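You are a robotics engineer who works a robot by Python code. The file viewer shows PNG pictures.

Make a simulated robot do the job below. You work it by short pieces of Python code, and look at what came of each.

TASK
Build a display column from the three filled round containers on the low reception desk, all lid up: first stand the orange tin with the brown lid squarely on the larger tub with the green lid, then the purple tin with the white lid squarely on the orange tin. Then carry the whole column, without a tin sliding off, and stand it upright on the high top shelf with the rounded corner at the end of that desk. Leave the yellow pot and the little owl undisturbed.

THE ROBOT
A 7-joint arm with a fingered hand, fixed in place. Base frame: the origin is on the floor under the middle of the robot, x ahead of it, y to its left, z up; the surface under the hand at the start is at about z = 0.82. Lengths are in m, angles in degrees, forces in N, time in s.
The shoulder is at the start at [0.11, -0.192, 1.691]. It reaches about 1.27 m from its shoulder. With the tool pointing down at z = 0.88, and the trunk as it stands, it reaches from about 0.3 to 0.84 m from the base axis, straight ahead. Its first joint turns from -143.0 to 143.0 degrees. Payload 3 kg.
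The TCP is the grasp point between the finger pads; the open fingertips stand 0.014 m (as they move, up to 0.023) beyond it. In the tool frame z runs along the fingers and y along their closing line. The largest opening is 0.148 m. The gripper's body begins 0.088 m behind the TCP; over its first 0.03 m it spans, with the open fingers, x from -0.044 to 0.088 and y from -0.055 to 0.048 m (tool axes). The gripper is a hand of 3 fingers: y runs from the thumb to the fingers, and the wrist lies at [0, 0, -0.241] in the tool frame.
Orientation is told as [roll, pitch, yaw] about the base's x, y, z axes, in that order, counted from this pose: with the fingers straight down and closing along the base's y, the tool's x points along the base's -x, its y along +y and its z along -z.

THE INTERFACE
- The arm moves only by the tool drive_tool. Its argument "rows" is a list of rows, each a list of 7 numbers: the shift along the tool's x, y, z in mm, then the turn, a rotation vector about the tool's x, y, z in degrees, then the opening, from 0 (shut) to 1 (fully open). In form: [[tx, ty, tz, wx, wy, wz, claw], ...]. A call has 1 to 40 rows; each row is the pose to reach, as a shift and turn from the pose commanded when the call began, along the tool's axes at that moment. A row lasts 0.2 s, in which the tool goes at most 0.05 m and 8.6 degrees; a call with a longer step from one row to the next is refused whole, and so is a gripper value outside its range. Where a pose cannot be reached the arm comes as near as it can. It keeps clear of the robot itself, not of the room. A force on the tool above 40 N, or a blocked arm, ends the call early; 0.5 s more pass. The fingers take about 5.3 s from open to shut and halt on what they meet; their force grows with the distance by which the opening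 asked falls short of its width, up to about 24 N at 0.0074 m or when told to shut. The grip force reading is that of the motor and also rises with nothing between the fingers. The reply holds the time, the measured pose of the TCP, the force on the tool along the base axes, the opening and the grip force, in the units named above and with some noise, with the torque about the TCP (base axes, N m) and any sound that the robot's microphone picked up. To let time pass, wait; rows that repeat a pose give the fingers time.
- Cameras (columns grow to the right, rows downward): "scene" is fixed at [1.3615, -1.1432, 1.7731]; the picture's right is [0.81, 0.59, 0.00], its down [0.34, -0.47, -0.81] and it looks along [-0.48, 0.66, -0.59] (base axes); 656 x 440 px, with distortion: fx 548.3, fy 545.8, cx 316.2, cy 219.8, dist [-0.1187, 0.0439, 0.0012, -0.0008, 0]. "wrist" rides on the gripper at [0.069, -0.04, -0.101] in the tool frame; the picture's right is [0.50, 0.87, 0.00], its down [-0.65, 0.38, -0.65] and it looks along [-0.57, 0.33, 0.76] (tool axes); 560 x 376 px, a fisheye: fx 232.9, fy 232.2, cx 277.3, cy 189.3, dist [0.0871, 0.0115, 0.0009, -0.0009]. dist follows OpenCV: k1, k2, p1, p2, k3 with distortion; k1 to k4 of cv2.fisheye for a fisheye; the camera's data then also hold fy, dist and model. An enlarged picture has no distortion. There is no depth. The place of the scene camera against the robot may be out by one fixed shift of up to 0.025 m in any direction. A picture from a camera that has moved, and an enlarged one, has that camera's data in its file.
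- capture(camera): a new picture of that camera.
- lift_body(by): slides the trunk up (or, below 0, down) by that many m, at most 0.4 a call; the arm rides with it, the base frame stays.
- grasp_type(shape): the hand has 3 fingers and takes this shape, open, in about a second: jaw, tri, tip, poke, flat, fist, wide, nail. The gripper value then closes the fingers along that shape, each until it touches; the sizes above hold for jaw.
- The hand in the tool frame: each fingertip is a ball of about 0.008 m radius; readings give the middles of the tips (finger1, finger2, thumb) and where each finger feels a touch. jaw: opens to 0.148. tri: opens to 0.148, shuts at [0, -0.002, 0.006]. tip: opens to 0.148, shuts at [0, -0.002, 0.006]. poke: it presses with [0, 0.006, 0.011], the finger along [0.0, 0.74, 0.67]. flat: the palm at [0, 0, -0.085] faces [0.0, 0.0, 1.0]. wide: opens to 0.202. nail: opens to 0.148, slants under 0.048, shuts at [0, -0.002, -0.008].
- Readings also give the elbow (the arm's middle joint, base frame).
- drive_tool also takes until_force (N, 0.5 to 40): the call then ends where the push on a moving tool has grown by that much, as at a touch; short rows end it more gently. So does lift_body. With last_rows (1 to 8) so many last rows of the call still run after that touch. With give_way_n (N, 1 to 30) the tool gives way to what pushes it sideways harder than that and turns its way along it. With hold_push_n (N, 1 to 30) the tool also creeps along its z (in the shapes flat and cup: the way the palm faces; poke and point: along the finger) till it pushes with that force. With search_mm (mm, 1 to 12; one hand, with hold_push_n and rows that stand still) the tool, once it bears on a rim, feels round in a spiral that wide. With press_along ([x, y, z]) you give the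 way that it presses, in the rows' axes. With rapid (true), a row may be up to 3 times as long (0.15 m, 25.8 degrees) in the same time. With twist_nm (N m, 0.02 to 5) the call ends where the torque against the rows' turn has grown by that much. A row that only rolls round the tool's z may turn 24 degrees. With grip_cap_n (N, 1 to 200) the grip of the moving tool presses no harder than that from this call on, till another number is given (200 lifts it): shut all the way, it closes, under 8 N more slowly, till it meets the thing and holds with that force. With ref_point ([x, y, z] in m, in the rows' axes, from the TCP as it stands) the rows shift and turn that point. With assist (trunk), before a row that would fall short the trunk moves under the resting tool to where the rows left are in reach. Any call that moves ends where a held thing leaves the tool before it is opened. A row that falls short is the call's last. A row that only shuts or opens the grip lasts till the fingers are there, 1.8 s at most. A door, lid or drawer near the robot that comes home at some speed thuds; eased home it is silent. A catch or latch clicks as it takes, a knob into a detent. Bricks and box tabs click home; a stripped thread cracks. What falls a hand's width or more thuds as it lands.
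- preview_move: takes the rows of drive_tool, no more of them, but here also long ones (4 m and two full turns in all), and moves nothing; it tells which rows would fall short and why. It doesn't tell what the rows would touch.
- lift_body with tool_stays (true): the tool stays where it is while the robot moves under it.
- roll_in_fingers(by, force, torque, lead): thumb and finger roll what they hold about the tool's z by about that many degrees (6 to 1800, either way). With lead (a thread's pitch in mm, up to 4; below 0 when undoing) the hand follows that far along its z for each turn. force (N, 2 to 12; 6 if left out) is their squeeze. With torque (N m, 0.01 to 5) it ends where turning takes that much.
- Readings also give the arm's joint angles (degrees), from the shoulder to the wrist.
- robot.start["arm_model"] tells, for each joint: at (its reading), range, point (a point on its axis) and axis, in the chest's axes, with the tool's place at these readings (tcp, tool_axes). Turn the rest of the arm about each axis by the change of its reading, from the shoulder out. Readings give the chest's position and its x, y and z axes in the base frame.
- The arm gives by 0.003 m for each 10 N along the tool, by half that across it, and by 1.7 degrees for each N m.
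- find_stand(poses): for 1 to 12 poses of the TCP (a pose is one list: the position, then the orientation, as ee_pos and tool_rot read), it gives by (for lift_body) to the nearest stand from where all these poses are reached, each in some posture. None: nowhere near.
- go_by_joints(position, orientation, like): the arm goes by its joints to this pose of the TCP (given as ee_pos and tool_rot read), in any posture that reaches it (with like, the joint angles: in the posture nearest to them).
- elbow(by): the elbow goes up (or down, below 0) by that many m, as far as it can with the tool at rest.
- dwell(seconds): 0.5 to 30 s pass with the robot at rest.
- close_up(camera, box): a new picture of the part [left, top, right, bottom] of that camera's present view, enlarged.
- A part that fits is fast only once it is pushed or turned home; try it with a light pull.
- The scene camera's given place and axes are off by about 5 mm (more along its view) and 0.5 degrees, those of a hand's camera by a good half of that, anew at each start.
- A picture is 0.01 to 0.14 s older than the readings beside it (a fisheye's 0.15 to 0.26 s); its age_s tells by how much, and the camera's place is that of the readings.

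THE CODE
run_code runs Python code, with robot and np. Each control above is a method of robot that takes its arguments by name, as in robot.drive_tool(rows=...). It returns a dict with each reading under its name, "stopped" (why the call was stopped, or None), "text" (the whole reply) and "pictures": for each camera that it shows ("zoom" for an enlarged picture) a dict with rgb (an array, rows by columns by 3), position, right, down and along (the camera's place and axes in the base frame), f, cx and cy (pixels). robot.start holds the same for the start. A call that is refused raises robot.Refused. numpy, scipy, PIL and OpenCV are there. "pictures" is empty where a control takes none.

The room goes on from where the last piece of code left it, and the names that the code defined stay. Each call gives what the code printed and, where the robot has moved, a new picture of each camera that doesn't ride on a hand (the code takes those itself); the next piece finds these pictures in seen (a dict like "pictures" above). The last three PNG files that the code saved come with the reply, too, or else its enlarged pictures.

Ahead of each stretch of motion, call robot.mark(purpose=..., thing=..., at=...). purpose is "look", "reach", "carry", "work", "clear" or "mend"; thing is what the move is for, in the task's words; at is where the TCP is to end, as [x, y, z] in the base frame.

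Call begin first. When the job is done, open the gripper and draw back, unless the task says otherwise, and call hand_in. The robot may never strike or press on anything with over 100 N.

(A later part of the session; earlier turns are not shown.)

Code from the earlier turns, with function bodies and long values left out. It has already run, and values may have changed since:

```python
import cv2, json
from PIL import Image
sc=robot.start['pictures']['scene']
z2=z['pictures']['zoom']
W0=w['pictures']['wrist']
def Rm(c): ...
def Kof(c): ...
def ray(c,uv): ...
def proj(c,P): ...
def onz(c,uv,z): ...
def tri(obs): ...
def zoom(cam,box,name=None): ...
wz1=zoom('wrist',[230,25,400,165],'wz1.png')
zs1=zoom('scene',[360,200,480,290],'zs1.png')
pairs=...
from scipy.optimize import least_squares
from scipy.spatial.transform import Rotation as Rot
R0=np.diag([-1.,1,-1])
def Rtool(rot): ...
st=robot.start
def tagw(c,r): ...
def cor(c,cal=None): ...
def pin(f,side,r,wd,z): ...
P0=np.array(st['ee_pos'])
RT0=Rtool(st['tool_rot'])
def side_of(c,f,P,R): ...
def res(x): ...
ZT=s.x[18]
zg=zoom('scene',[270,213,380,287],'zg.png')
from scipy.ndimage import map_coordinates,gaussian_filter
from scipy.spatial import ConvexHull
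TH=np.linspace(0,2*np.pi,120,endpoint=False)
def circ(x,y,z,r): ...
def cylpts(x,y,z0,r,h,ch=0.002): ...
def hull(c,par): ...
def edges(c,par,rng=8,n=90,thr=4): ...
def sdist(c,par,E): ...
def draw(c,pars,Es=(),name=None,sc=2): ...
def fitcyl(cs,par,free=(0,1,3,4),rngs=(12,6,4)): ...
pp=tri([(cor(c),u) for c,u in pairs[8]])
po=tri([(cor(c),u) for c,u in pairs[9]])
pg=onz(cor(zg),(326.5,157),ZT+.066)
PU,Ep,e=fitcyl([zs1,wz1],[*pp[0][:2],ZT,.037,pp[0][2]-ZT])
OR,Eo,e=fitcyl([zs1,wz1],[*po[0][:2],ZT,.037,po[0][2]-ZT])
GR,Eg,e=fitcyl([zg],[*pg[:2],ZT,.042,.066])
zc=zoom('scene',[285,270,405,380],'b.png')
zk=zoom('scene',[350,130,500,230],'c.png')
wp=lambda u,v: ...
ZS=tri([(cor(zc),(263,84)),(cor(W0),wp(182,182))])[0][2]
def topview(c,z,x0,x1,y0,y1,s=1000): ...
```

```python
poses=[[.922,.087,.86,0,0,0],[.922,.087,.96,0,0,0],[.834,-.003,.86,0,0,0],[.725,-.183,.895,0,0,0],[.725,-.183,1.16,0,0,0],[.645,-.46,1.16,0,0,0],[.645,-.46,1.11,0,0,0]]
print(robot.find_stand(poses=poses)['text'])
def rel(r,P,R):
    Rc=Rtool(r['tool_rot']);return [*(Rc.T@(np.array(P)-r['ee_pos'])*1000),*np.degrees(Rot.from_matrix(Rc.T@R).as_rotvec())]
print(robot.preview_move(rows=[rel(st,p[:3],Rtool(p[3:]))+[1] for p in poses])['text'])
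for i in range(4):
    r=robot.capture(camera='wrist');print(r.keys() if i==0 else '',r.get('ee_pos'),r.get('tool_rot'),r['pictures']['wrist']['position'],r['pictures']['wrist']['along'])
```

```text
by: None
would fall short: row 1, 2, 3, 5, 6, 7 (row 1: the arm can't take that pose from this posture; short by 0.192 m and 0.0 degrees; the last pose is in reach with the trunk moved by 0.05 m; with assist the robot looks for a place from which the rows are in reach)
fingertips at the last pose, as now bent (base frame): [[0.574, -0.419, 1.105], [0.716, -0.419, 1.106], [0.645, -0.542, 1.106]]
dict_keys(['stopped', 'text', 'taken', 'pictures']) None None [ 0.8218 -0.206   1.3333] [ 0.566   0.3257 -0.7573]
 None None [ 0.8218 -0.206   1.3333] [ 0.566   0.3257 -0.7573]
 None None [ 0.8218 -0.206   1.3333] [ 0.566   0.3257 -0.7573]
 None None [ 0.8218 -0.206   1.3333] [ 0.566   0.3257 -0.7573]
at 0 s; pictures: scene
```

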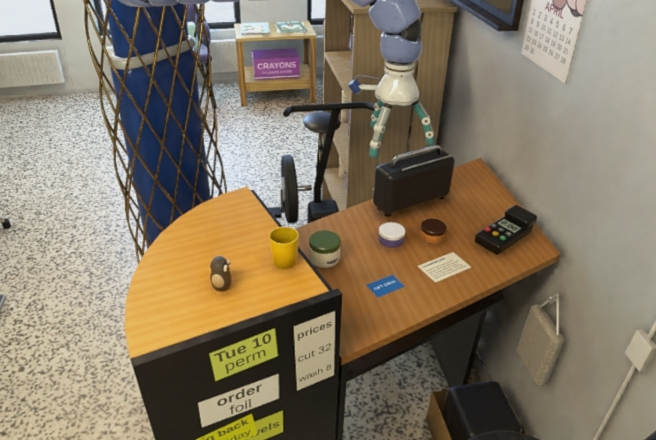

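```python
AM=st['arm_model'];AT=np.array(AM['at']);RG=np.array(AM['range']);AP=np.array(AM['point']);AX=np.array(AM['axis'])
def fk(q,chest=np.array(st['chest position'])):
    R=np.eye(3);t=np.zeros(3);pts=[]
    for i in range(7):
        pts.append(R@AP[i]+t+chest)
        Ri=cv2.Rodrigues(AX[i]*np.radians(q[i]-AT[i]))[0];t=R@(AP[i]-Ri@AP[i])+t;R=R@Ri
    return R@np.array(AM['tcp'])+t+chest,R@np.array(AM['tool_axes']).T,np.array(pts)
def ik(P,Rg,q0,chest):
    def f(q):
        p,R,_=fk(q,chest);return np.r_[(p-P)*1000,np.degrees(cv2.Rodrigues(R@Rg.T)[0].ravel())*3,(q-q0)*np.linalg.norm(AX,axis=1)*.003]
    s=least_squares(f,np.clip(q0,RG[:,0]+.01,RG[:,1]-.01),bounds=(RG[:,0],RG[:,1]),max_nfev=60);return s.x,np.linalg.norm(s.fun[:6])
print(fk(AT))
for p in poses: print(p[:3],robot.find_stand(poses=[p])['text'])
print(robot.find_stand(poses=poses[:4]+[[.725,-.183,1.0,0,0,0]])['text'])
for dz in (-.4,-.3,-.2,-.1,0,.08):
    ch=np.array(st['chest position'])+[0,0,dz];print('dz',dz)
    for p in poses:
        q,e=ik(np.array(p[:3]),Rtool(p[3:]),AT,ch);print('  ',p[:3],q.round(0),round(e,1),fk(q,ch)[2][3].round(2))
```

```text
(array([ 0.8888, -0.1643,  1.2368]), array([[-1.    ,  0.0009,  0.0036],
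       [ 0.0009,  1.    , -0.0017],
       [-0.0037, -0.0017, -1.    ]]), array([[ 0.1102, -0.1914,  1.6922],
       [ 0.1994, -0.2669,  1.509 ],
       [ 0.3363, -0.3333,  1.5339],
       [ 0.6391, -0.2403,  1.5644],
       [ 0.7147, -0.217 ,  1.5727],
       [ 0.8879, -0.1639,  1.4775],
       [ 0.8881, -0.164 ,  1.4175]]))
[0.922, 0.087, 0.86] by: None
[0.922, 0.087, 0.96] by: None
[0.834, -0.003, 0.86] by: -0.3
[0.725, -0.183, 0.895] by: -0.1
[0.725, -0.183, 1.16] by: None
[0.645, -0.46, 1.16] by: None
[0.645, -0.46, 1.11] by: None
by: None
dz -0.4
   [0.922, 0.087, 0.86] [ -7.  31.  -7.   4.   1. -36. -69.] 0.0 [ 0.67 -0.01  1.13]
   [0.922, 0.087, 0.96] [-11.  33.  -4.   5.   2. -39. -71.] 2.0 [ 0.66 -0.    1.19]
   [0.834, -0.003, 0.86] [ 34.  36. -32.  -1.  16. -31. -59.] 0.0 [ 0.61 -0.14  1.2 ]
   [0.725, -0.183, 0.895] [ 56.  37. -36.   0.  28. -38. -70.] 63.5 [ 0.59 -0.29  1.2 ]
   [0.725, -0.183, 1.16] [ 77.  37. -36.  13.  63. -39. -47.] 105.5 [ 0.52 -0.45  1.2 ]
   [0.645, -0.46, 1.16] [105.  37. -36.  13.  66. -39. -73.] 110.0 [ 0.35 -0.62  1.2 ]
   [0.645, -0.46, 1.11] [102.  37. -36.  11.  62. -39. -80.] 107.7 [ 0.37 -0.6   1.2 ]
dz -0.3
   [0.922, 0.087, 0.86] [-11.  27.  -4.   6.  -1. -35. -71.] 2.7 [ 0.66 -0.    1.14]
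   [0.922, 0.087, 0.96] [ -4.  30.  -9.   5.   0. -37. -68.] 0.0 [ 0.67 -0.02  1.22]
   [0.834, -0.003, 0.86] [ 30.  32. -31.  -2.   4. -28. -59.] 0.0 [ 0.63 -0.13  1.24]
   [0.725, -0.183, 0.895] [ 50.  37. -36.  -6.  25. -28. -77.] 41.2 [ 0.59 -0.24  1.3 ]
   [0.725, -0.183, 1.16] [ 71.  37. -36.   8.  53. -39. -60.] 94.3 [ 0.55 -0.41  1.3 ]
   [0.645, -0.46, 1.16] [ 99.  37. -36.   8.  55. -39. -87.] 104.2 [ 0.39 -0.59  1.3 ]
   [0.645, -0.46, 1.11] [ 94.  37. -36.   5.  47. -39. -93.] 95.6 [ 0.42 -0.56  1.3 ]
dz -0.2
   [0.922, 0.087, 0.86] [-11.  24.  -4.   6.  -2. -31. -72.] 15.3 [ 0.65 -0.    1.18]
   [0.922, 0.087, 0.96] [-11.  27.  -4.   6.  -1. -35. -71.] 2.7 [ 0.66 -0.    1.24]
   [0.834, -0.003, 0.86] [ 25.  27. -27.  -2.  -7. -26. -60.] 0.0 [ 0.64 -0.11  1.26]
   [0.725, -0.183, 0.895] [ 46.  35. -36. -11.  20. -17. -77.] 0.0 [ 0.6  -0.21  1.38]
   [0.725, -0.183, 1.16] [ 61.  37. -36.   3.  37. -39. -68.] 72.1 [ 0.58 -0.33  1.4 ]
   [0.645, -0.46, 1.16] [ 89.  37. -36.   3.  38. -39. -96.] 83.1 [ 0.46 -0.53  1.4 ]
   [0.645, -0.46, 1.11] [ 84.  37. -36.   1.  30. -39. -97.] 73.7 [ 0.48 -0.5   1.4 ]
dz -0.1
   [0.922, 0.087, 0.86] [-11.  22.  -4.   6.  -3. -27. -72.] 36.7 [ 0.63 -0.01  1.22]
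   [0.922, 0.087, 0.96] [-11.  24.  -4.   6.  -2. -31. -72.] 15.3 [ 0.65 -0.    1.28]
   [0.834, -0.003, 0.86] [ 16.  24. -20.  -0. -12. -24. -64.] 0.0 [ 0.65 -0.09  1.28]
   [0.725, -0.183, 0.895] [ 50.  27. -36.  -8. -10. -18. -62.] 0.0 [ 0.6  -0.25  1.37]
   [0.725, -0.183, 1.16] [ 54.  37. -36.  -2.  27. -34. -73.] 59.0 [ 0.59 -0.27  1.5 ]
   [0.645, -0.46, 1.16] [  81.   37.  -36.   -3.   27.  -35. -101.] 67.7 [ 0.5  -0.48  1.5 ]
   [0.645, -0.46, 1.11] [  79.   37.  -36.   -6.   26.  -29. -104.] 54.5 [ 0.51 -0.46  1.5 ]
dz 0
   [0.922, 0.087, 0.86] [-10.  19.  -4.   6.  -4. -22. -73.] 68.8 [ 0.6  -0.02  1.26]
   [0.922, 0.087, 0.96] [-11.  22.  -4.   6.  -3. -27. -72.] 36.7 [ 0.63 -0.01  1.32]
   [0.834, -0.003, 0.86] [ -6.  19.  -4.   6.  -4. -27. -77.] 4.7 [ 0.6  -0.06  1.25]
   [0.725, -0.183, 0.895] [ 44.  22. -30.  -7. -28. -17. -60.] 0.0 [ 0.61 -0.25  1.38]
   [0.725, -0.183, 1.16] [ 48.  37. -36.  -9.  25. -23. -79.] 25.9 [ 0.6  -0.22  1.6 ]
   [0.645, -0.46, 1.16] [  76.   37.  -36.   -9.   25.  -23. -107.] 33.1 [ 0.53 -0.44  1.6 ]
   [0.645, -0.46, 1.11] [  72.   37.  -36.  -13.   27.  -16. -111.] 0.0 [ 0.54 -0.42  1.6 ]
dz 0.08
   [0.922, 0.087, 0.86] [-10.  17.  -4.   6.  -4. -19. -73.] 103.7 [ 0.57 -0.03  1.3 ]
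   [0.922, 0.087, 0.96] [-10.  20.  -4.   6.  -3. -23. -72.] 61.4 [ 0.6  -0.02  1.35]
   [0.834, -0.003, 0.86] [ -6.  17.  -4.   6.  -5. -22. -77.] 37.5 [ 0.57 -0.07  1.29]
   [0.725, -0.183, 0.895] [ 42.  17. -25.  -3. -35. -19. -67.] 0.0 [ 0.59 -0.24  1.37]
   [0.725, -0.183, 1.16] [ 46.  34. -36. -11.  15. -17. -75.] 0.0 [ 0.6  -0.22  1.64]
   [0.645, -0.46, 1.16] [  73.   35.  -36.  -12.   19.  -16. -104.] 0.0 [ 0.54 -0.43  1.65]
   [0.645, -0.46, 1.11] [ 70.  31. -33. -12.   5. -15. -97.] 0.0 [ 0.55 -0.45  1.61]
at 0 s; pictures: scene
```

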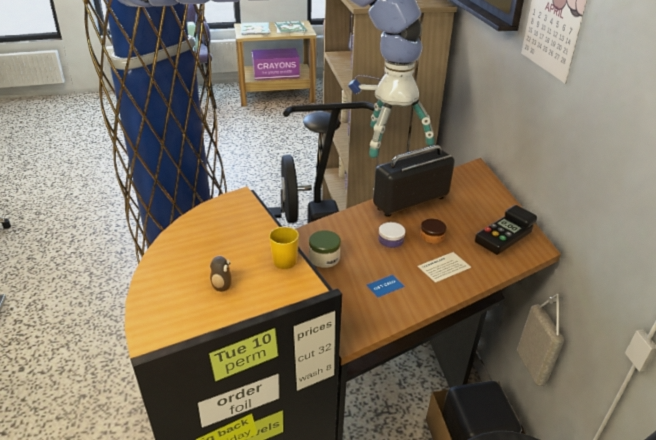

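```python
SH=np.array([.11,-.192])
def lean(P,deg,yaw=0,az=None):
    a=np.arctan2(P[1]-SH[1],P[0]-SH[0]) if az is None else np.radians(az)
    ax=np.array([np.sin(a),-np.cos(a),0])
    return Rot.from_rotvec(ax*np.radians(deg)).as_matrix()@Rtool([0,0,yaw])
def eul(R): return Rot.from_matrix(R@R0).as_euler('xyz',degrees=True)
def fs(*PR): return robot.find_stand(poses=[[*map(float,P),*map(float,eul(R))] for P,R in PR])['by']
Po=[.922,.087,.86]
print(lean(Po,10)[:,2])
for d in (0,2,4,6,8,10,15,20):
    R=lean(Po,d)
    print(d,'orange',fs((Po,R)),fs(([.922,.087,.95],R)),'tub',fs(([.725,-.183,.925],R)),fs(([.725,-.183,.96],R)),fs(([.725,-.183,1.0],R)),'both',fs((Po,R),([.725,-.183,.925],R)),fs((Po,R),([.725,-.183,.96],R)))
for P in ([.645,-.46],[.68,-.46],[.66,-.52],[.63,-.58],[.69,-.70],[.87,-.56]):
    print(P,np.linalg.norm(P-SH).round(3),[fs(([*P,z],R0)) for z in (1.11,1.14,1.17,1.2,1.23)])
```

```text
[ 0.1642  0.0564 -0.9848]
0 orange None None tub 0.0 0.0 0.0 both None None
2 orange -0.4 -0.3 tub 0.0 0.0 0.0 both None None
4 orange -0.5 -0.4 tub 0.0 0.0 0.0 both None None
6 orange -0.5 -0.4 tub 0.0 0.0 0.0 both None None
8 orange -0.5 -0.4 tub 0.0 0.0 0.0 both -0.2 -0.2
10 orange -0.5 -0.4 tub 0.0 0.0 0.0 both -0.2 -0.2
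15 orange -0.4 -0.3 tub 0.0 0.0 0.0 both -0.3 -0.2
20 orange -0.4 -0.3 tub 0.0 0.0 0.0 both -0.3 -0.3
[0.645, -0.46] 0.598 [None, None, None, None, None]
[0.68, -0.46] 0.63 [None, None, None, None, None]
[0.66, -0.52] 0.64 [None, None, None, None, None]
[0.63, -0.58] 0.649 [None, None, None, None, None]
[0.69, -0.7] 0.771 [-0.1, -0.1, 0.0, 0.0, 0.0]
[0.87, -0.56] 0.844 [-0.2, -0.2, -0.1, -0.1, -0.1]
at 0 s; pictures: scene
```

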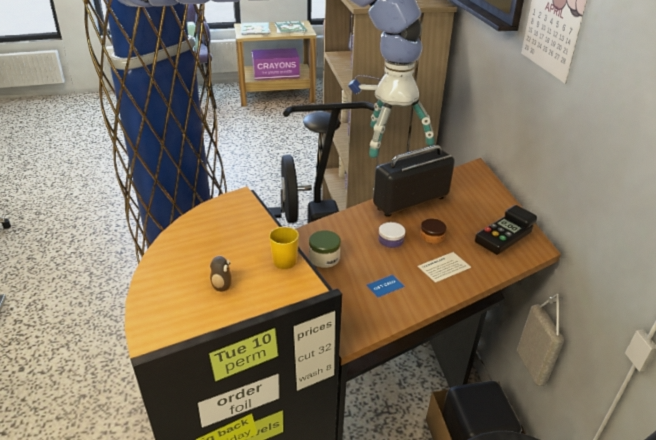

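```python
def pv(r,PR,dz=0,g=1):
    return robot.preview_move(rows=[rel(r,np.array(P)-[0,0,dz],R)+[g] for P,R in PR])['text'].split('\n')[0]
for dz in (-.27,-.3):
  for d in (2,3,4,5):
    R=lean(Po,d)
    print(dz,d,pv(st,[([.915,.04,.94],R),([.922,.087,.92],R),([.922,.087,.855],R),([.927,.09,.855],R)],dz)[:150])
R=lean(Po,4)
for dz in (-.2,-.17,-.15,-.12):
    print(dz,pv(st,[([.922,.087,.98],R),([.82,-.05,.97],R),([.725,-.183,.95],R),([.725,-.183,.92],R)],dz)[:150])
for P in ([.725,-.183],[.645,-.46],[.67,-.47],[.65,-.53],[.63,-.58]):
    print(P,pv(st,[([*P,z],R0) for z in np.arange(1.09,1.25,.02)],.08)[:150])
```

```text
-0.27 2 would fall short: row 3, 4 (row 3: the arm can't take that pose from this posture; short by 0.044 m and 0.0 degrees; no clear posture reaches the last
-0.27 3 would fall short: row 3, 4 (row 3: the arm can't take that pose from this posture; short by 0.011 m and 0.0 degrees; the last pose is in reach with th
-0.27 4 would fall short: row 4 (row 4: the arm can't take that pose from this posture; short by 0.004 m and 0.0 degrees; the last pose is in reach with the t
-0.27 5 every row is in reach
-0.3 2 would fall short: row 3, 4 (row 3: the arm can't take that pose from this posture; short by 0.021 m and 0.0 degrees; no clear posture reaches the last
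-0.3 3 would fall short: row 4 (row 4: the arm can't take that pose from this posture; short by 0.004 m and 0.0 degrees; the last pose is in reach with the t
-0.3 4 every row is in reach
-0.3 5 every row is in reach
-0.2 would fall short: row 2, 3, 4 (row 2: joint 2, 3 at its end (1 is at the shoulder); short by 0.033 m and 0.0 degrees; another posture of the arm reach
-0.17 would fall short: row 2, 3, 4 (row 2: joint 2, 3 at its end (1 is at the shoulder); short by 0.023 m and 0.0 degrees; another posture of the arm reach
-0.15 would fall short: row 2, 3, 4 (row 2: joint 2, 3 at its end (1 is at the shoulder); short by 0.013 m and 0.0 degrees; another posture of the arm reach
-0.12 every row is in reach
[0.725, -0.183] would fall short: row 6, 7, 8 (row 6: joint 3, 6 at its end (1 is at the shoulder); short by 0.02 m and 0.0 degrees; no clear posture reaches the last
[0.645, -0.46] would fall short: row 1, 2, 3, 4, 5, 6, 7, 8 (row 1: joint 2, 3 at its end (1 is at the shoulder); short by 0.344 m and 0.0 degrees; no clear posture 
[0.67, -0.47] would fall short: row 1, 2, 3, 4, 5, 6, 7, 8 (row 1: joint 2, 3 at its end (1 is at the shoulder); short by 0.327 m and 0.0 degrees; no clear posture 
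[0.65, -0.53] would fall short: row 1, 2, 3, 4, 5, 6, 7, 8 (row 1: joint 2, 3 at its end (1 is at the shoulder); short by 0.379 m and 0.0 degrees; no clear posture 
[0.63, -0.58] would fall short: row 1, 2, 3, 4, 5, 6, 7, 8 (row 1: joint 2, 3 at its end (1 is at the shoulder); short by 0.427 m and 0.0 degrees; the last pose is
at 0 s; pictures: scene
```

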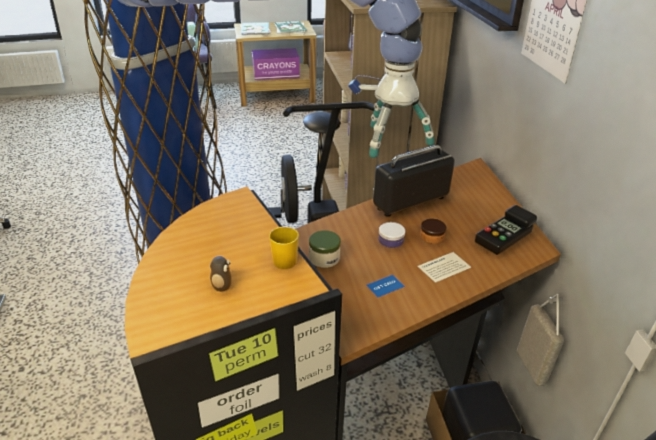

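```python
from scipy.optimize import minimize
CH0=np.array(st['chest position'])
def extent(z,d,q0,sgn):
    R=lean([1,-.192],d)
    def con(q):
        p,Rq,_=fk(q);return np.r_[(p[1]+.192)*100,(p[2]-z)*100,(Rq[:2,2]-R[:2,2])*30]
    s=minimize(lambda q:sgn*fk(q)[0][0]*100,q0,bounds=RG,constraints={'type':'eq','fun':con},method='SLSQP',options={'maxiter':150})
    return (round(fk(s.x)[0][0]-.11,3) if np.abs(con(s.x)).max()<.05 else None),s.x.round(0)
for d in (0,8):
  for z in (.9,1.0,1.05,1.1,1.15,1.2,1.25):
    a=extent(z,d,AT,1);b=extent(z,d,np.array([-30,30,25,5,-10,-30,-70.]),1);c=extent(z,d,np.array([8,30,-4,5,0,-30,-70.]),-1)
    print(d,z,'min-',a[0],a[1],'min+',b[0],b[1],'max',c[0])
```

```text
0 0.9 min- 0.487 [ 45.  22. -36. -17. -57.  -9. -73.] min+ 0.436 [-38.  22.  36. -17.  57.  -9. -70.] max 0.764
0 1.0 min- 0.49 [ 43.  30. -36. -17.   2.  -7. -73.] min+ 0.443 [-35.  30.  36. -17.  -2.  -7. -70.] max 0.812
0 1.05 min- 0.514 [ 44.  34. -36. -17.  26.  -9. -73.] min+ 0.465 [-37.  34.  36. -17. -25.  -9. -70.] max 0.829
0 1.1 min- 0.552 [ 41.  37. -33. -17.  35. -12. -73.] min+ 0.506 [-34.  37.  33. -17. -34. -12. -70.] max 0.842
0 1.15 min- 0.659 [ 49.  37. -36.  -8.  22. -22. -73.] min+ 0.604 [-44.  37.  36.  -8. -22. -22. -70.] max 0.852
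0 1.2 min- 0.699 [ 51.  37. -36.  -5.  20. -26. -73.] min+ 0.641 [-47.  37.  36.  -5. -20. -26. -70.] max 0.859
0 1.25 min- 0.721 [ 54.  37. -36.  -1.  20. -30. -73.] min+ 0.661 [-50.  37.  36.  -1. -20. -30. -70.] max 0.862
8 0.9 min- 0.555 [ 46.  22. -36. -17. -77.  -9. -73.] min+ 0.502 [-39.  22.  36. -17.  77.  -9. -70.] max 0.796
8 1.0 min- 0.542 [ 40.  30. -36. -17. -16.  -5. -73.] min+ 0.502 [-32.  30.  36. -17.  19.  -6. -70.] max 0.844
8 1.05 min- 0.546 [ 43.  34. -36. -17.  22.  -7. -73.] min+ 0.5 [-36.  34.  36. -17. -19.  -7. -70.] max 0.862
8 1.1 min- 0.582 [ 42.  37. -34. -17.  37.  -9. -73.] min+ 0.535 [-35.  37.  34. -17. -34.  -9. -70.] max 0.875
8 1.15 min- 0.691 [ 48.  37. -36.  -9.  20. -19. -73.] min+ 0.637 [-43.  37.  36.  -9. -19. -19. -70.] max 0.885
8 1.2 min- 0.732 [ 51.  37. -36.  -5.  18. -24. -73.] min+ 0.675 [-47.  37.  36.  -5. -17. -24. -70.] max 0.892
8 1.25 min- 0.755 [ 53.  37. -36.  -2.  18. -28. -73.] min+ 0.696 [-49.  37.  36.  -2. -17. -28. -70.] max 0.895
at 0 s; pictures: none, as the robot has not moved
```

```python
zb=zoom('scene',[190,20,490,240],'a.png')
Image.fromarray(cv2.resize(W0['rgb'][0:120,380:560],None,fx=6,fy=6,interpolation=cv2.INTER_CUBIC)).save('b.png')
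zr=zoom('scene',[0,0,330,280],'c.png')
for z in (.8,.9,1.0,1.1): print(z,onz(cor(sc),[(287,112),(335,107),(375,107)],z)[:,:2].ravel())
for z in (0,.1,.2,.3,.4,.5): print(z,onz(cor(sc),[(318,203),(290,188)],z)[:,:2].ravel(),onz(cor(W0),[(443,18),(502,22),(455,30)],z)[:,:2].ravel())
```

```text
0.8 [-0.0037  0.5728  0.1332  0.7437  0.2754  0.8524]
0.9 [0.1381 0.3966 0.2611 0.55   0.3888 0.6477]
1.0 [0.28   0.2203 0.389  0.3564 0.5022 0.4429]
1.1 [0.4219 0.0441 0.5169 0.1627 0.6156 0.2382]
0 [-0.1744  1.057  -0.4116  1.0919] [0.2908 0.539  0.0072 0.8759 0.2833 0.6486]
0.1 [-0.0867  0.9328 -0.3106  0.9657] [0.3308 0.4832 0.0685 0.7948 0.3239 0.5846]
0.2 [ 0.0011  0.8085 -0.2095  0.8395] [0.3708 0.4274 0.1298 0.7138 0.3645 0.5206]
0.3 [ 0.0888  0.6842 -0.1085  0.7132] [0.4109 0.3717 0.1911 0.6327 0.4051 0.4566]
0.4 [ 0.1765  0.56   -0.0074  0.587 ] [0.4509 0.3159 0.2525 0.5516 0.4457 0.3926]
0.5 [0.2642 0.4357 0.0936 0.4608] [0.491  0.2601 0.3138 0.4705 0.4863 0.3285]
at 0 s; pictures: a.png, b.png, c.png
```

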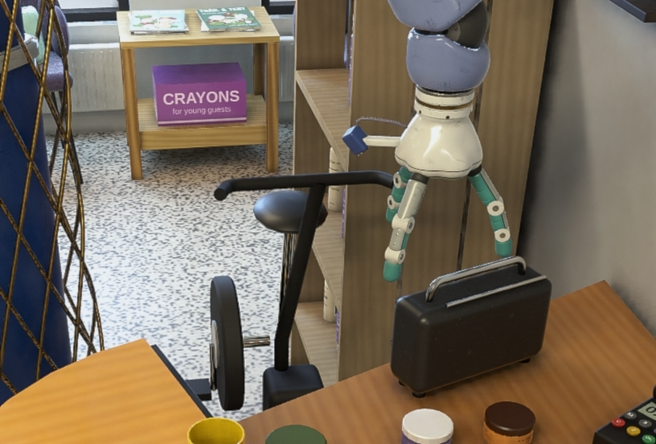

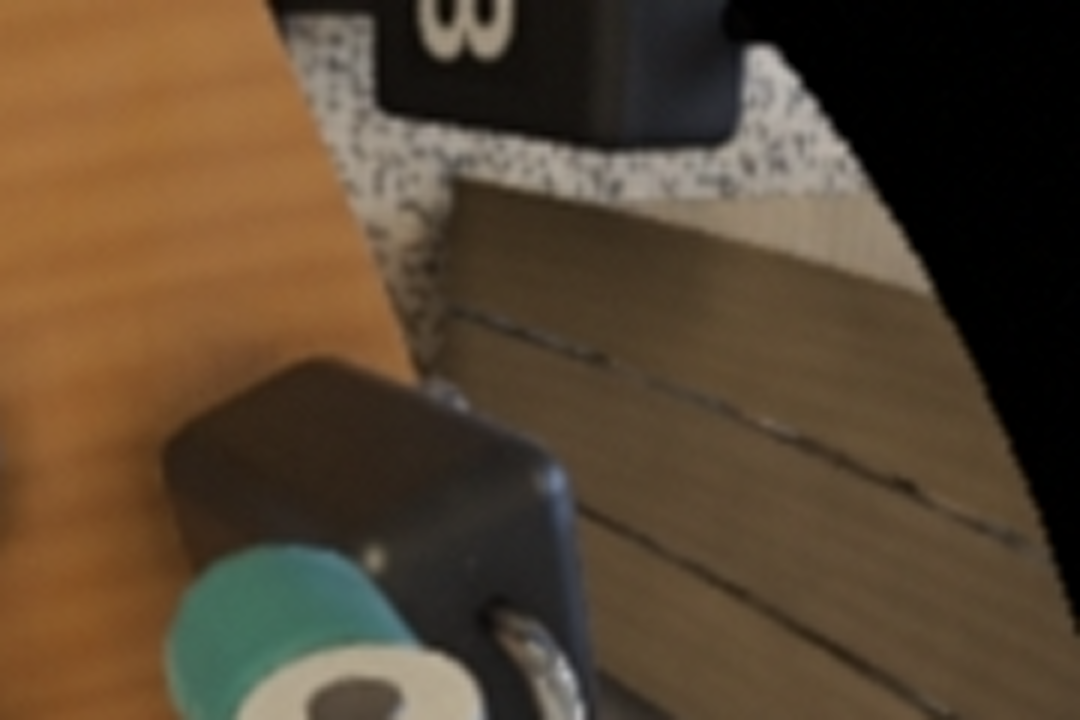

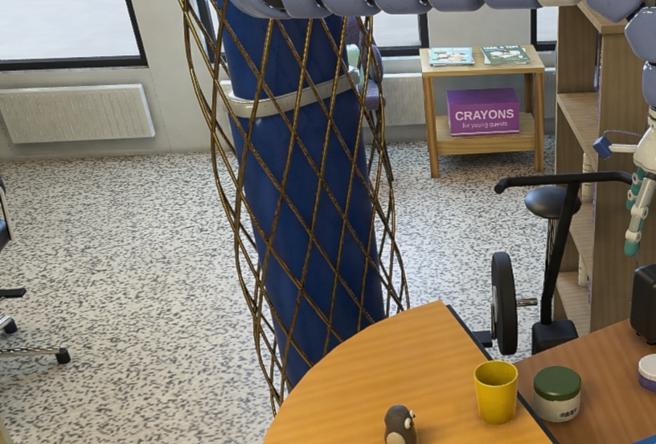

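```python
from scipy.spatial.transform import Slerp
S={'r':st,'P':np.array(st['ee_pos']),'R':Rtool(st['tool_rot']),'g':1.0}
def rounded(pts,rad):
    pts=[np.array(p,float) for p in pts];out=[pts[0]]
    for i in range(1,len(pts)-1):
        a,b,c=pts[i-1],pts[i],pts[i+1];la,lc=np.linalg.norm(a-b),np.linalg.norm(c-b)
        p0=b+(a-b)/la*min(rad,la*(.9 if i==1 else .5));p2=b+(c-b)/lc*min(rad,lc*(.9 if i==len(pts)-2 else .5))
        out+=[(1-t)**2*p0+2*t*(1-t)*b+t*t*p2 for t in np.linspace(0,1,15)]
    return np.array(out+[pts[-1]])
def plan(way,R=None,g=None,v=.18,rad=.04,n=None,gspan=(0,1),rspan=(0,1),ramp=3):
    R=S['R'] if R is None else R;g=S['g'] if g is None else g
    path=rounded([S['P']]+list(way),rad);L=np.r_[0,np.cumsum(np.linalg.norm(np.diff(path,axis=0),axis=1))]
    rv=Rot.from_matrix(S['R'].T@R).as_rotvec()
    if n is None: n=int(max(np.ceil(L[-1]/(v*.2)),np.ceil(np.degrees(np.linalg.norm(rv))/6/(rspan[1]-rspan[0])))+ramp)
    i=np.arange(n);wv=np.minimum(1,np.minimum(i+1,n-i)/(ramp+1));s=np.cumsum(wv)/wv.sum();rows=[]
    for u in s:
        p=np.array([np.interp(u*L[-1],L,path[:,k]) for k in range(3)])
        ur=np.clip((u-rspan[0])/(rspan[1]-rspan[0]),0,1);ug=np.clip((u-gspan[0])/(gspan[1]-gspan[0]),0,1)
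        rows.append([float(x) for x in (*(S['R'].T@(p-S['P'])*1000),*np.degrees(rv*ur),S['g']+(g-S['g'])*ug)])
    return dict(rows=rows,P=path[-1],R=R,g=g)
def show(r): print(r['text'])
def run(pl,check=True,**kw):
    if check:
        t=robot.preview_move(rows=pl['rows'])['text']
        if not t.startswith('every row'): raise RuntimeError(t)
    r=robot.drive_tool(rows=pl['rows'],**kw);S['r']=r;S['g']=pl['g']
    if r['stopped']: S['P']=np.array(r['ee_pos']);S['R']=Rtool(r['tool_rot']);print('STOPPED',r['stopped'])
    else: S['P']=pl['P'].copy();S['R']=pl['R']
    print('cmd',S['P'],eul(S['R']).round(1));show(r);return r
def body(by,**kw):
    r=robot.lift_body(by=by,**kw);S['r']=r
    if r['stopped']: S['P']=np.array(r['ee_pos']);print('STOPPED',r['stopped'])
    elif not kw.get('tool_stays'): S['P']=S['P']+[0,0,by]
    print('cmd',S['P']);show(r);return r
Ro=lean(Po,6)
t1=pv(st,[([.915,.04,.93],Ro),([.922,.087,.90],Ro),([.922,.087,.855],Ro),([.927,.09,.855],Ro)],-.25)
t2=pv(st,[([.922,.087,.98],Ro),([.82,-.05,.965],Ro),([.725,-.183,.95],Ro),([.725,-.183,.92],Ro)],-.125);print(t1,t2)
if t1.startswith('every') and t2.startswith('every'):
    robot.mark(purpose='reach',thing='orange tin with the brown lid',at=[.921,.086,.86])
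    r=body(-.25)
    S['P']=np.array(r['ee_pos'])
    r=run(plan([[.9205,.086,.935],[.9205,.086,.90]],R=Ro,g=.72,rspan=(0,.8)))
```

```text
every row is in reach would fall short: row 2, 3, 4 (row 2: joint 2, 3 at its end (1 is at the shoulder); short by 0.012 m and 0.0 degrees; another posture of the arm reaches the last pose; with assist the robot looks for a place from which the rows are in reach)
at 0 s; pictures: scene
```

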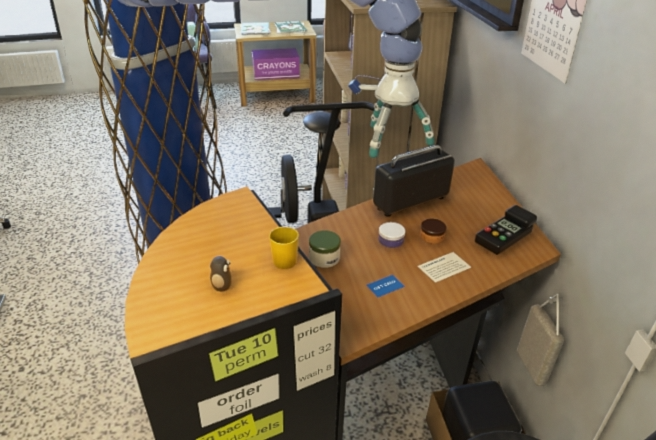

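```python
for d,dz1,dz2 in [(6,-.25,-.125),(6,-.25,-.10),(6,-.23,-.11),(7,-.22,-.10),(8,-.2,-.09),(8,-.2,-.11),(10,-.2,-.1),(10,-.15,-.15)]:
    R=lean(Po,d)
    ch=[([.915,.04,.93-dz1],R),([.922,.087,.90-dz1],R),([.924,.088,.857-dz1],R),([.82,-.05,(.86-dz1+.95-dz2)/2],R),([.725,-.183,.95-dz2],R),([.725,-.183,.92-dz2],R)]
    print(d,dz1,dz2,pv(st,ch)[:170])
```

```text
6 -0.25 -0.125 would fall short: row 4, 5, 6 (row 4: joint 2, 3 at its end (1 is at the shoulder); short by 0.012 m and 0.0 degrees; another posture of the arm reaches the last pose; wi
6 -0.25 -0.1 would fall short: row 4, 5, 6 (row 4: joint 2, 3 at its end (1 is at the shoulder); short by 0.006 m and 0.0 degrees; another posture of the arm reaches the last pose; wi
6 -0.23 -0.11 every row is in reach
7 -0.22 -0.1 would fall short: row 5, 6 (row 5: joint 2, 3 at its end (1 is at the shoulder); short by 0.165 m and 0.0 degrees; another posture of the arm reaches the last pose; with 
8 -0.2 -0.09 would fall short: row 5, 6 (row 5: joint 2, 3 at its end (1 is at the shoulder); short by 0.161 m and 0.0 degrees; another posture of the arm reaches the last pose; with 
8 -0.2 -0.11 would fall short: row 4, 5, 6 (row 4: joint 2, 3 at its end (1 is at the shoulder); short by 0.005 m and 0.0 degrees; another posture of the arm reaches the last pose; wi
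10 -0.2 -0.1 would fall short: row 4, 5, 6 (row 4: joint 2, 3 at its end (1 is at the shoulder); short by 0.012 m and 0.0 degrees; another posture of the arm reaches the last pose; wi
10 -0.15 -0.15 would fall short: row 4, 5, 6 (row 4: joint 2, 3 at its end (1 is at the shoulder); short by 0.012 m and 0.0 degrees; another posture of the arm reaches the last pose; wi
at 0 s; pictures: scene
```

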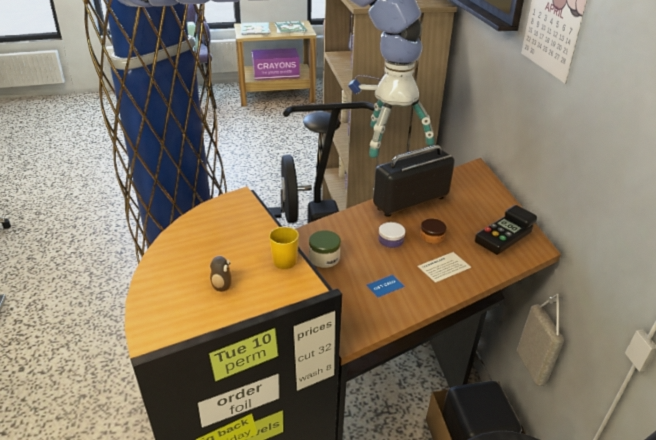

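```python
for d,dz1,dz2 in [(6,-.25,-.125),(6,-.25,-.10),(6,-.25,-.07),(6,-.23,-.11),(6,-.23,-.08),(6,-.23,-.05),(7,-.22,-.10),(7,-.22,-.06),(7,-.22,-.03),(8,-.2,-.09),(8,-.2,-.05),(8,-.18,-.03)]:
    R=lean(Po,d)
    ch=[([.915,.04,.93-dz1],R),([.922,.087,.90-dz1],R),([.922,.087,.857-dz1],R)]
    a=np.array(ch[-1][0]);b=np.array([.725,-.183,.95-dz2])
    ch+=[(a+(b-a)*t,R) for t in np.linspace(0,1,17)[1:]]+[([.725,-.183,.92-dz2],R)]
    print(d,dz1,dz2,pv(st,ch)[:170])
```

```text
6 -0.25 -0.125 every row is in reach
6 -0.25 -0.1 every row is in reach
6 -0.25 -0.07 every row is in reach
6 -0.23 -0.11 would fall short: row 12, 13, 14, 15, 16, 17, 18, 19, 20 (row 12: joint 2, 3 at its end (1 is at the shoulder); short by 0.017 m and 0.0 degrees; another posture of the a
6 -0.23 -0.08 would fall short: row 13, 14, 15, 16, 17, 18, 19, 20 (row 13: joint 2, 3 at its end (1 is at the shoulder); short by 0.023 m and 0.0 degrees; another posture of the arm r
6 -0.23 -0.05 would fall short: row 13, 14, 15, 16, 17, 18, 19, 20 (row 13: joint 2, 3 at its end (1 is at the shoulder); short by 0.006 m and 0.0 degrees; another posture of the arm r
7 -0.22 -0.1 every row is in reach
7 -0.22 -0.06 every row is in reach
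7 -0.22 -0.03 would fall short: row 14, 15, 16, 17, 18, 19, 20 (row 14: joint 2, 3 at its end (1 is at the shoulder); short by 0.012 m and 0.0 degrees; another posture of the arm reach
8 -0.2 -0.09 would fall short: row 12, 13, 14, 15, 16, 17, 18, 19, 20 (row 12: joint 2, 3 at its end (1 is at the shoulder); short by 0.011 m and 0.0 degrees; another posture of the a
8 -0.2 -0.05 would fall short: row 13, 14, 15, 16, 17, 18, 19, 20 (row 13: joint 2, 3 at its end (1 is at the shoulder); short by 0.009 m and 0.0 degrees; another posture of the arm r
8 -0.18 -0.03 every row is in reach
at 0 s; pictures: scene
```

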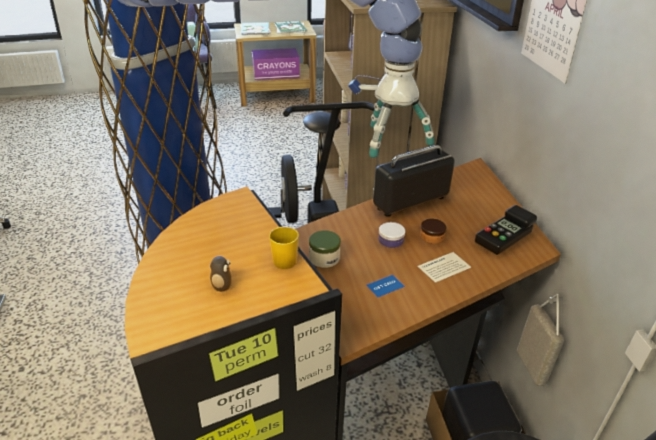

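```python
robot.mark(purpose='reach',thing='orange tin with the brown lid',at=[.921,.086,.86])
r=body(-.25)
S['P']=np.array(r['ee_pos'])
r=run(plan([[.9205,.086,.935],[.9205,.086,.90]],R=Ro,g=.72,rspan=(0,.8)))
def wcap(name=None):
    c=robot.capture(camera='wrist')['pictures']['wrist'];tagw(c,S['r'])
    if name: Image.fromarray(c['rgb']).resize((1120,752),Image.LANCZOS).save(name)
    return c
W1=wcap();r1=r
draw(W1,[OR,PU],name='a.png');
def szoom(P,wd=120):
    u=proj(cor(sc),P);return zoom('scene',[u[0]-wd/2,u[1]-wd/3,u[0]+wd/2,u[1]+wd/3])
s1=szoom(S['P']+[0,0,.01],150);draw(s1,[OR,PU],name='b.png');
```

```text
cmd [ 0.8902 -0.1662  0.9811]
time_s: 3.5
ee_pos: [0.8895, -0.1669, 0.9823]
tool_rot: [0.2, 0.2, -0.2]
contact_force: [-0.2, 0.0, -0.4]
torque: [-0.02, 0.0, 0.01]
finger_gap: 0.1477
grip_force: 0.0
shape: jaw
fingertips: [[0.0706, 0.0415, 0.0062], [-0.0711, 0.041, 0.0056], [-0.0003, -0.0821, 0.0058]]
joint angles: [40.2, 33.0, -28.4, 0.2, 7.7, -31.9, -72.9]
elbow: [0.6403, -0.2409, 1.3148]
trunk travel left (down, up): [-0.559, 0.331]
chest position: [0.0021, -0.0036, 1.3583]
chest axes: [[1.0, 0.0, -0.0023], [0.0, 1.0, 0.0016], [0.0023, -0.0016, 1.0]]
cmd [0.9205 0.086  0.9   ] [ 2.  -5.7 -0.1]
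time_s: 6.9
ee_pos: [0.9199, 0.0863, 0.8999]
tool_rot: [1.9, -5.8, 0.0]
contact_force: [0.1, -0.6, -0.2]
torque: [0.03, -0.02, 0.04]
finger_gap: 0.1033
grip_force: 0.1
shape: jaw
fingertips: [[0.053, 0.0296, 0.006], [-0.0523, 0.0303, 0.0057], [-0.0006, -0.0608, 0.0055]]
joint angles: [2.2, 29.9, -14.6, 0.0, -1.2, -27.8, -63.0]
elbow: [0.6562, -0.0359, 1.2472]
joints allow a turn about the tool's z of: [250.0, -100.0]
trunk travel left (down, up): [-0.559, 0.331]
chest position: [0.0018, -0.0021, 1.3591]
chest axes: [[1.0, 0.0, -0.0024], [0.0, 1.0, 0.0007], [0.0024, -0.0007, 1.0]]
at 7 s; pictures: scene, a.png, b.png
```

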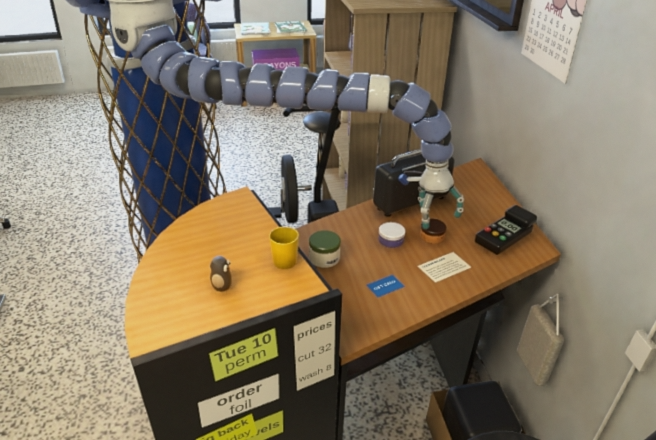

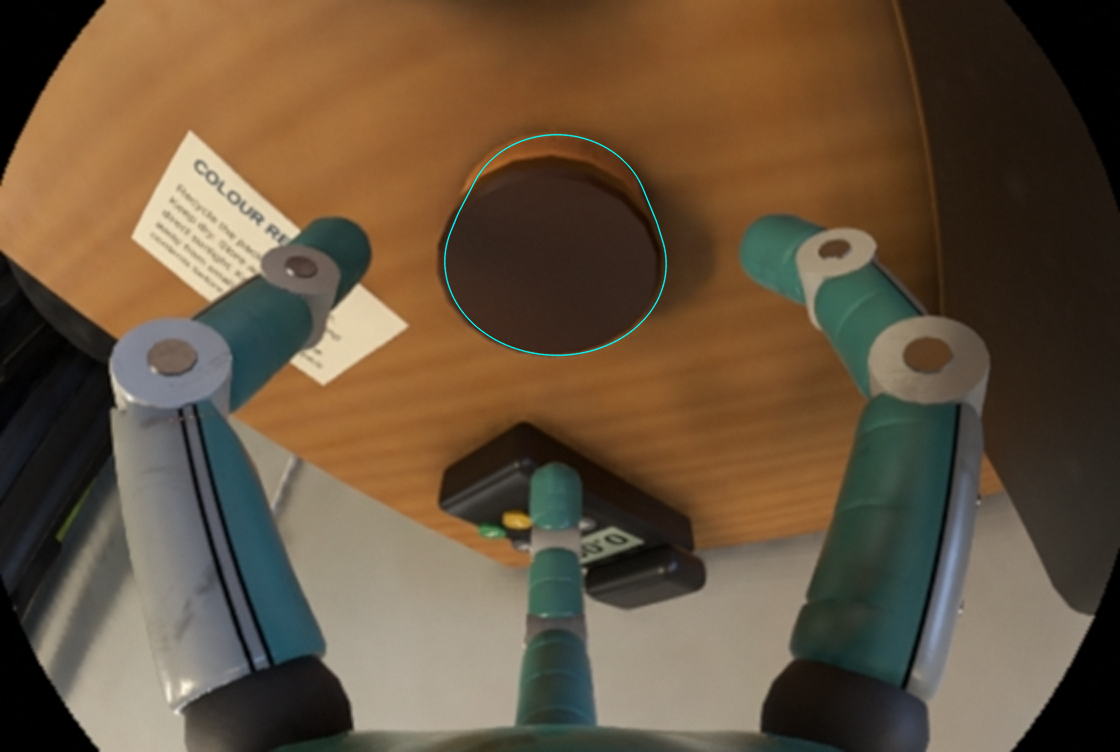

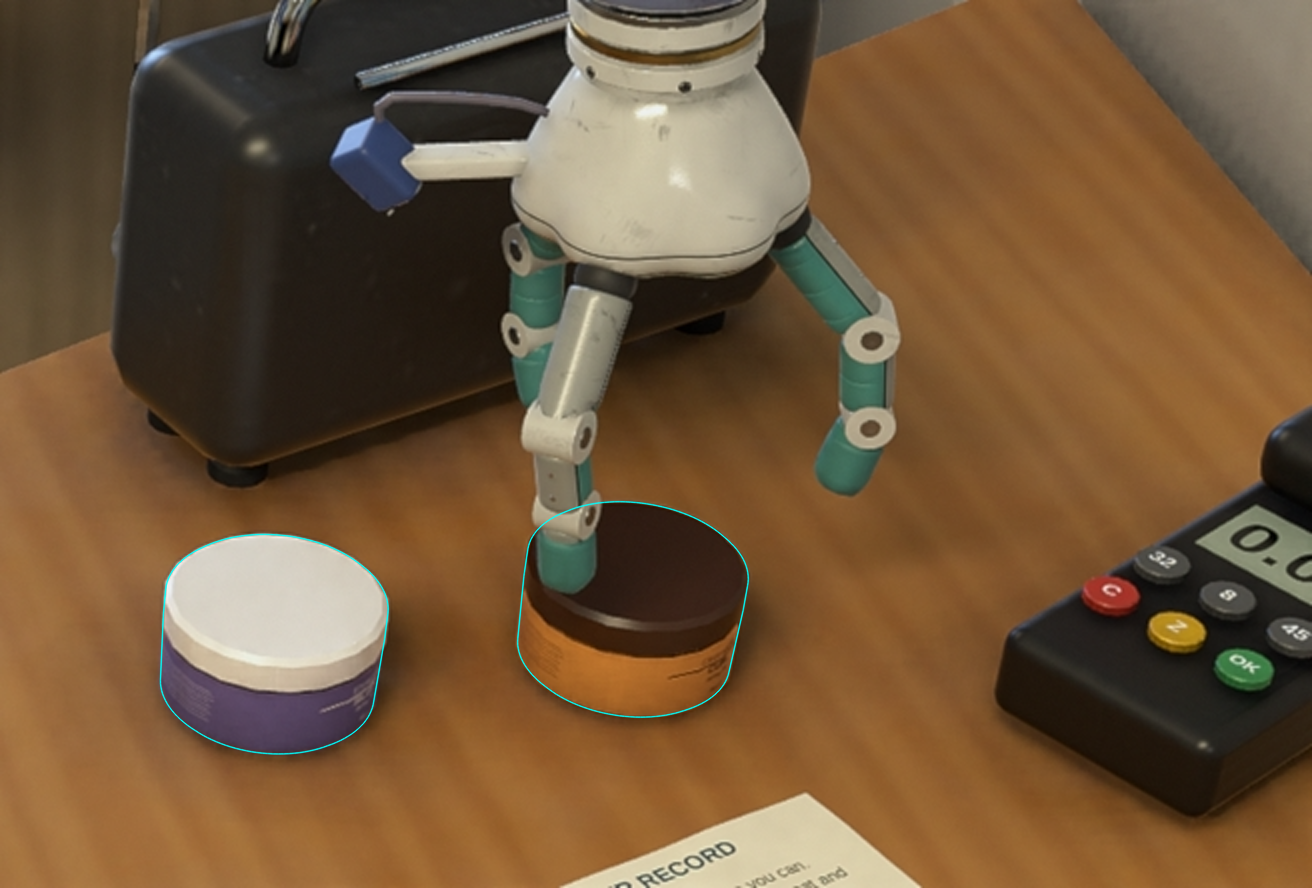

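```python
def wzoom(box,name=None):
    c=zoom('wrist',box,name);return tagw(c,S['r'])
CAMT=RT0.T@(W0['position']-P0);CAMR=Rm(W0)@RT0
wo1=wzoom([200,45,355,200]);wc1=wzoom([55,50,215,205],'c.png')
p,E,e=fitcyl([wo1],OR,free=(0,1,3,4),rngs=(14,6,4));print(p,e);draw(wo1,[p],E,'a.png')
Ewo1=E[0]
s1b=szoom(S['P']+[0,0,.04],110);draw(s1b,[],name='b.png');
print(CAMT,Rtool(r1['tool_rot']).T@(W1['position']-r1['ee_pos']))
```

```text
[0.9229 0.0852 0.8243 0.0372 0.0404] 0.4772902124396339
[ 0.0686 -0.0397 -0.1021] [ 0.0675 -0.0388 -0.1014]
at 7 s; pictures: c.png, a.png, b.png
```

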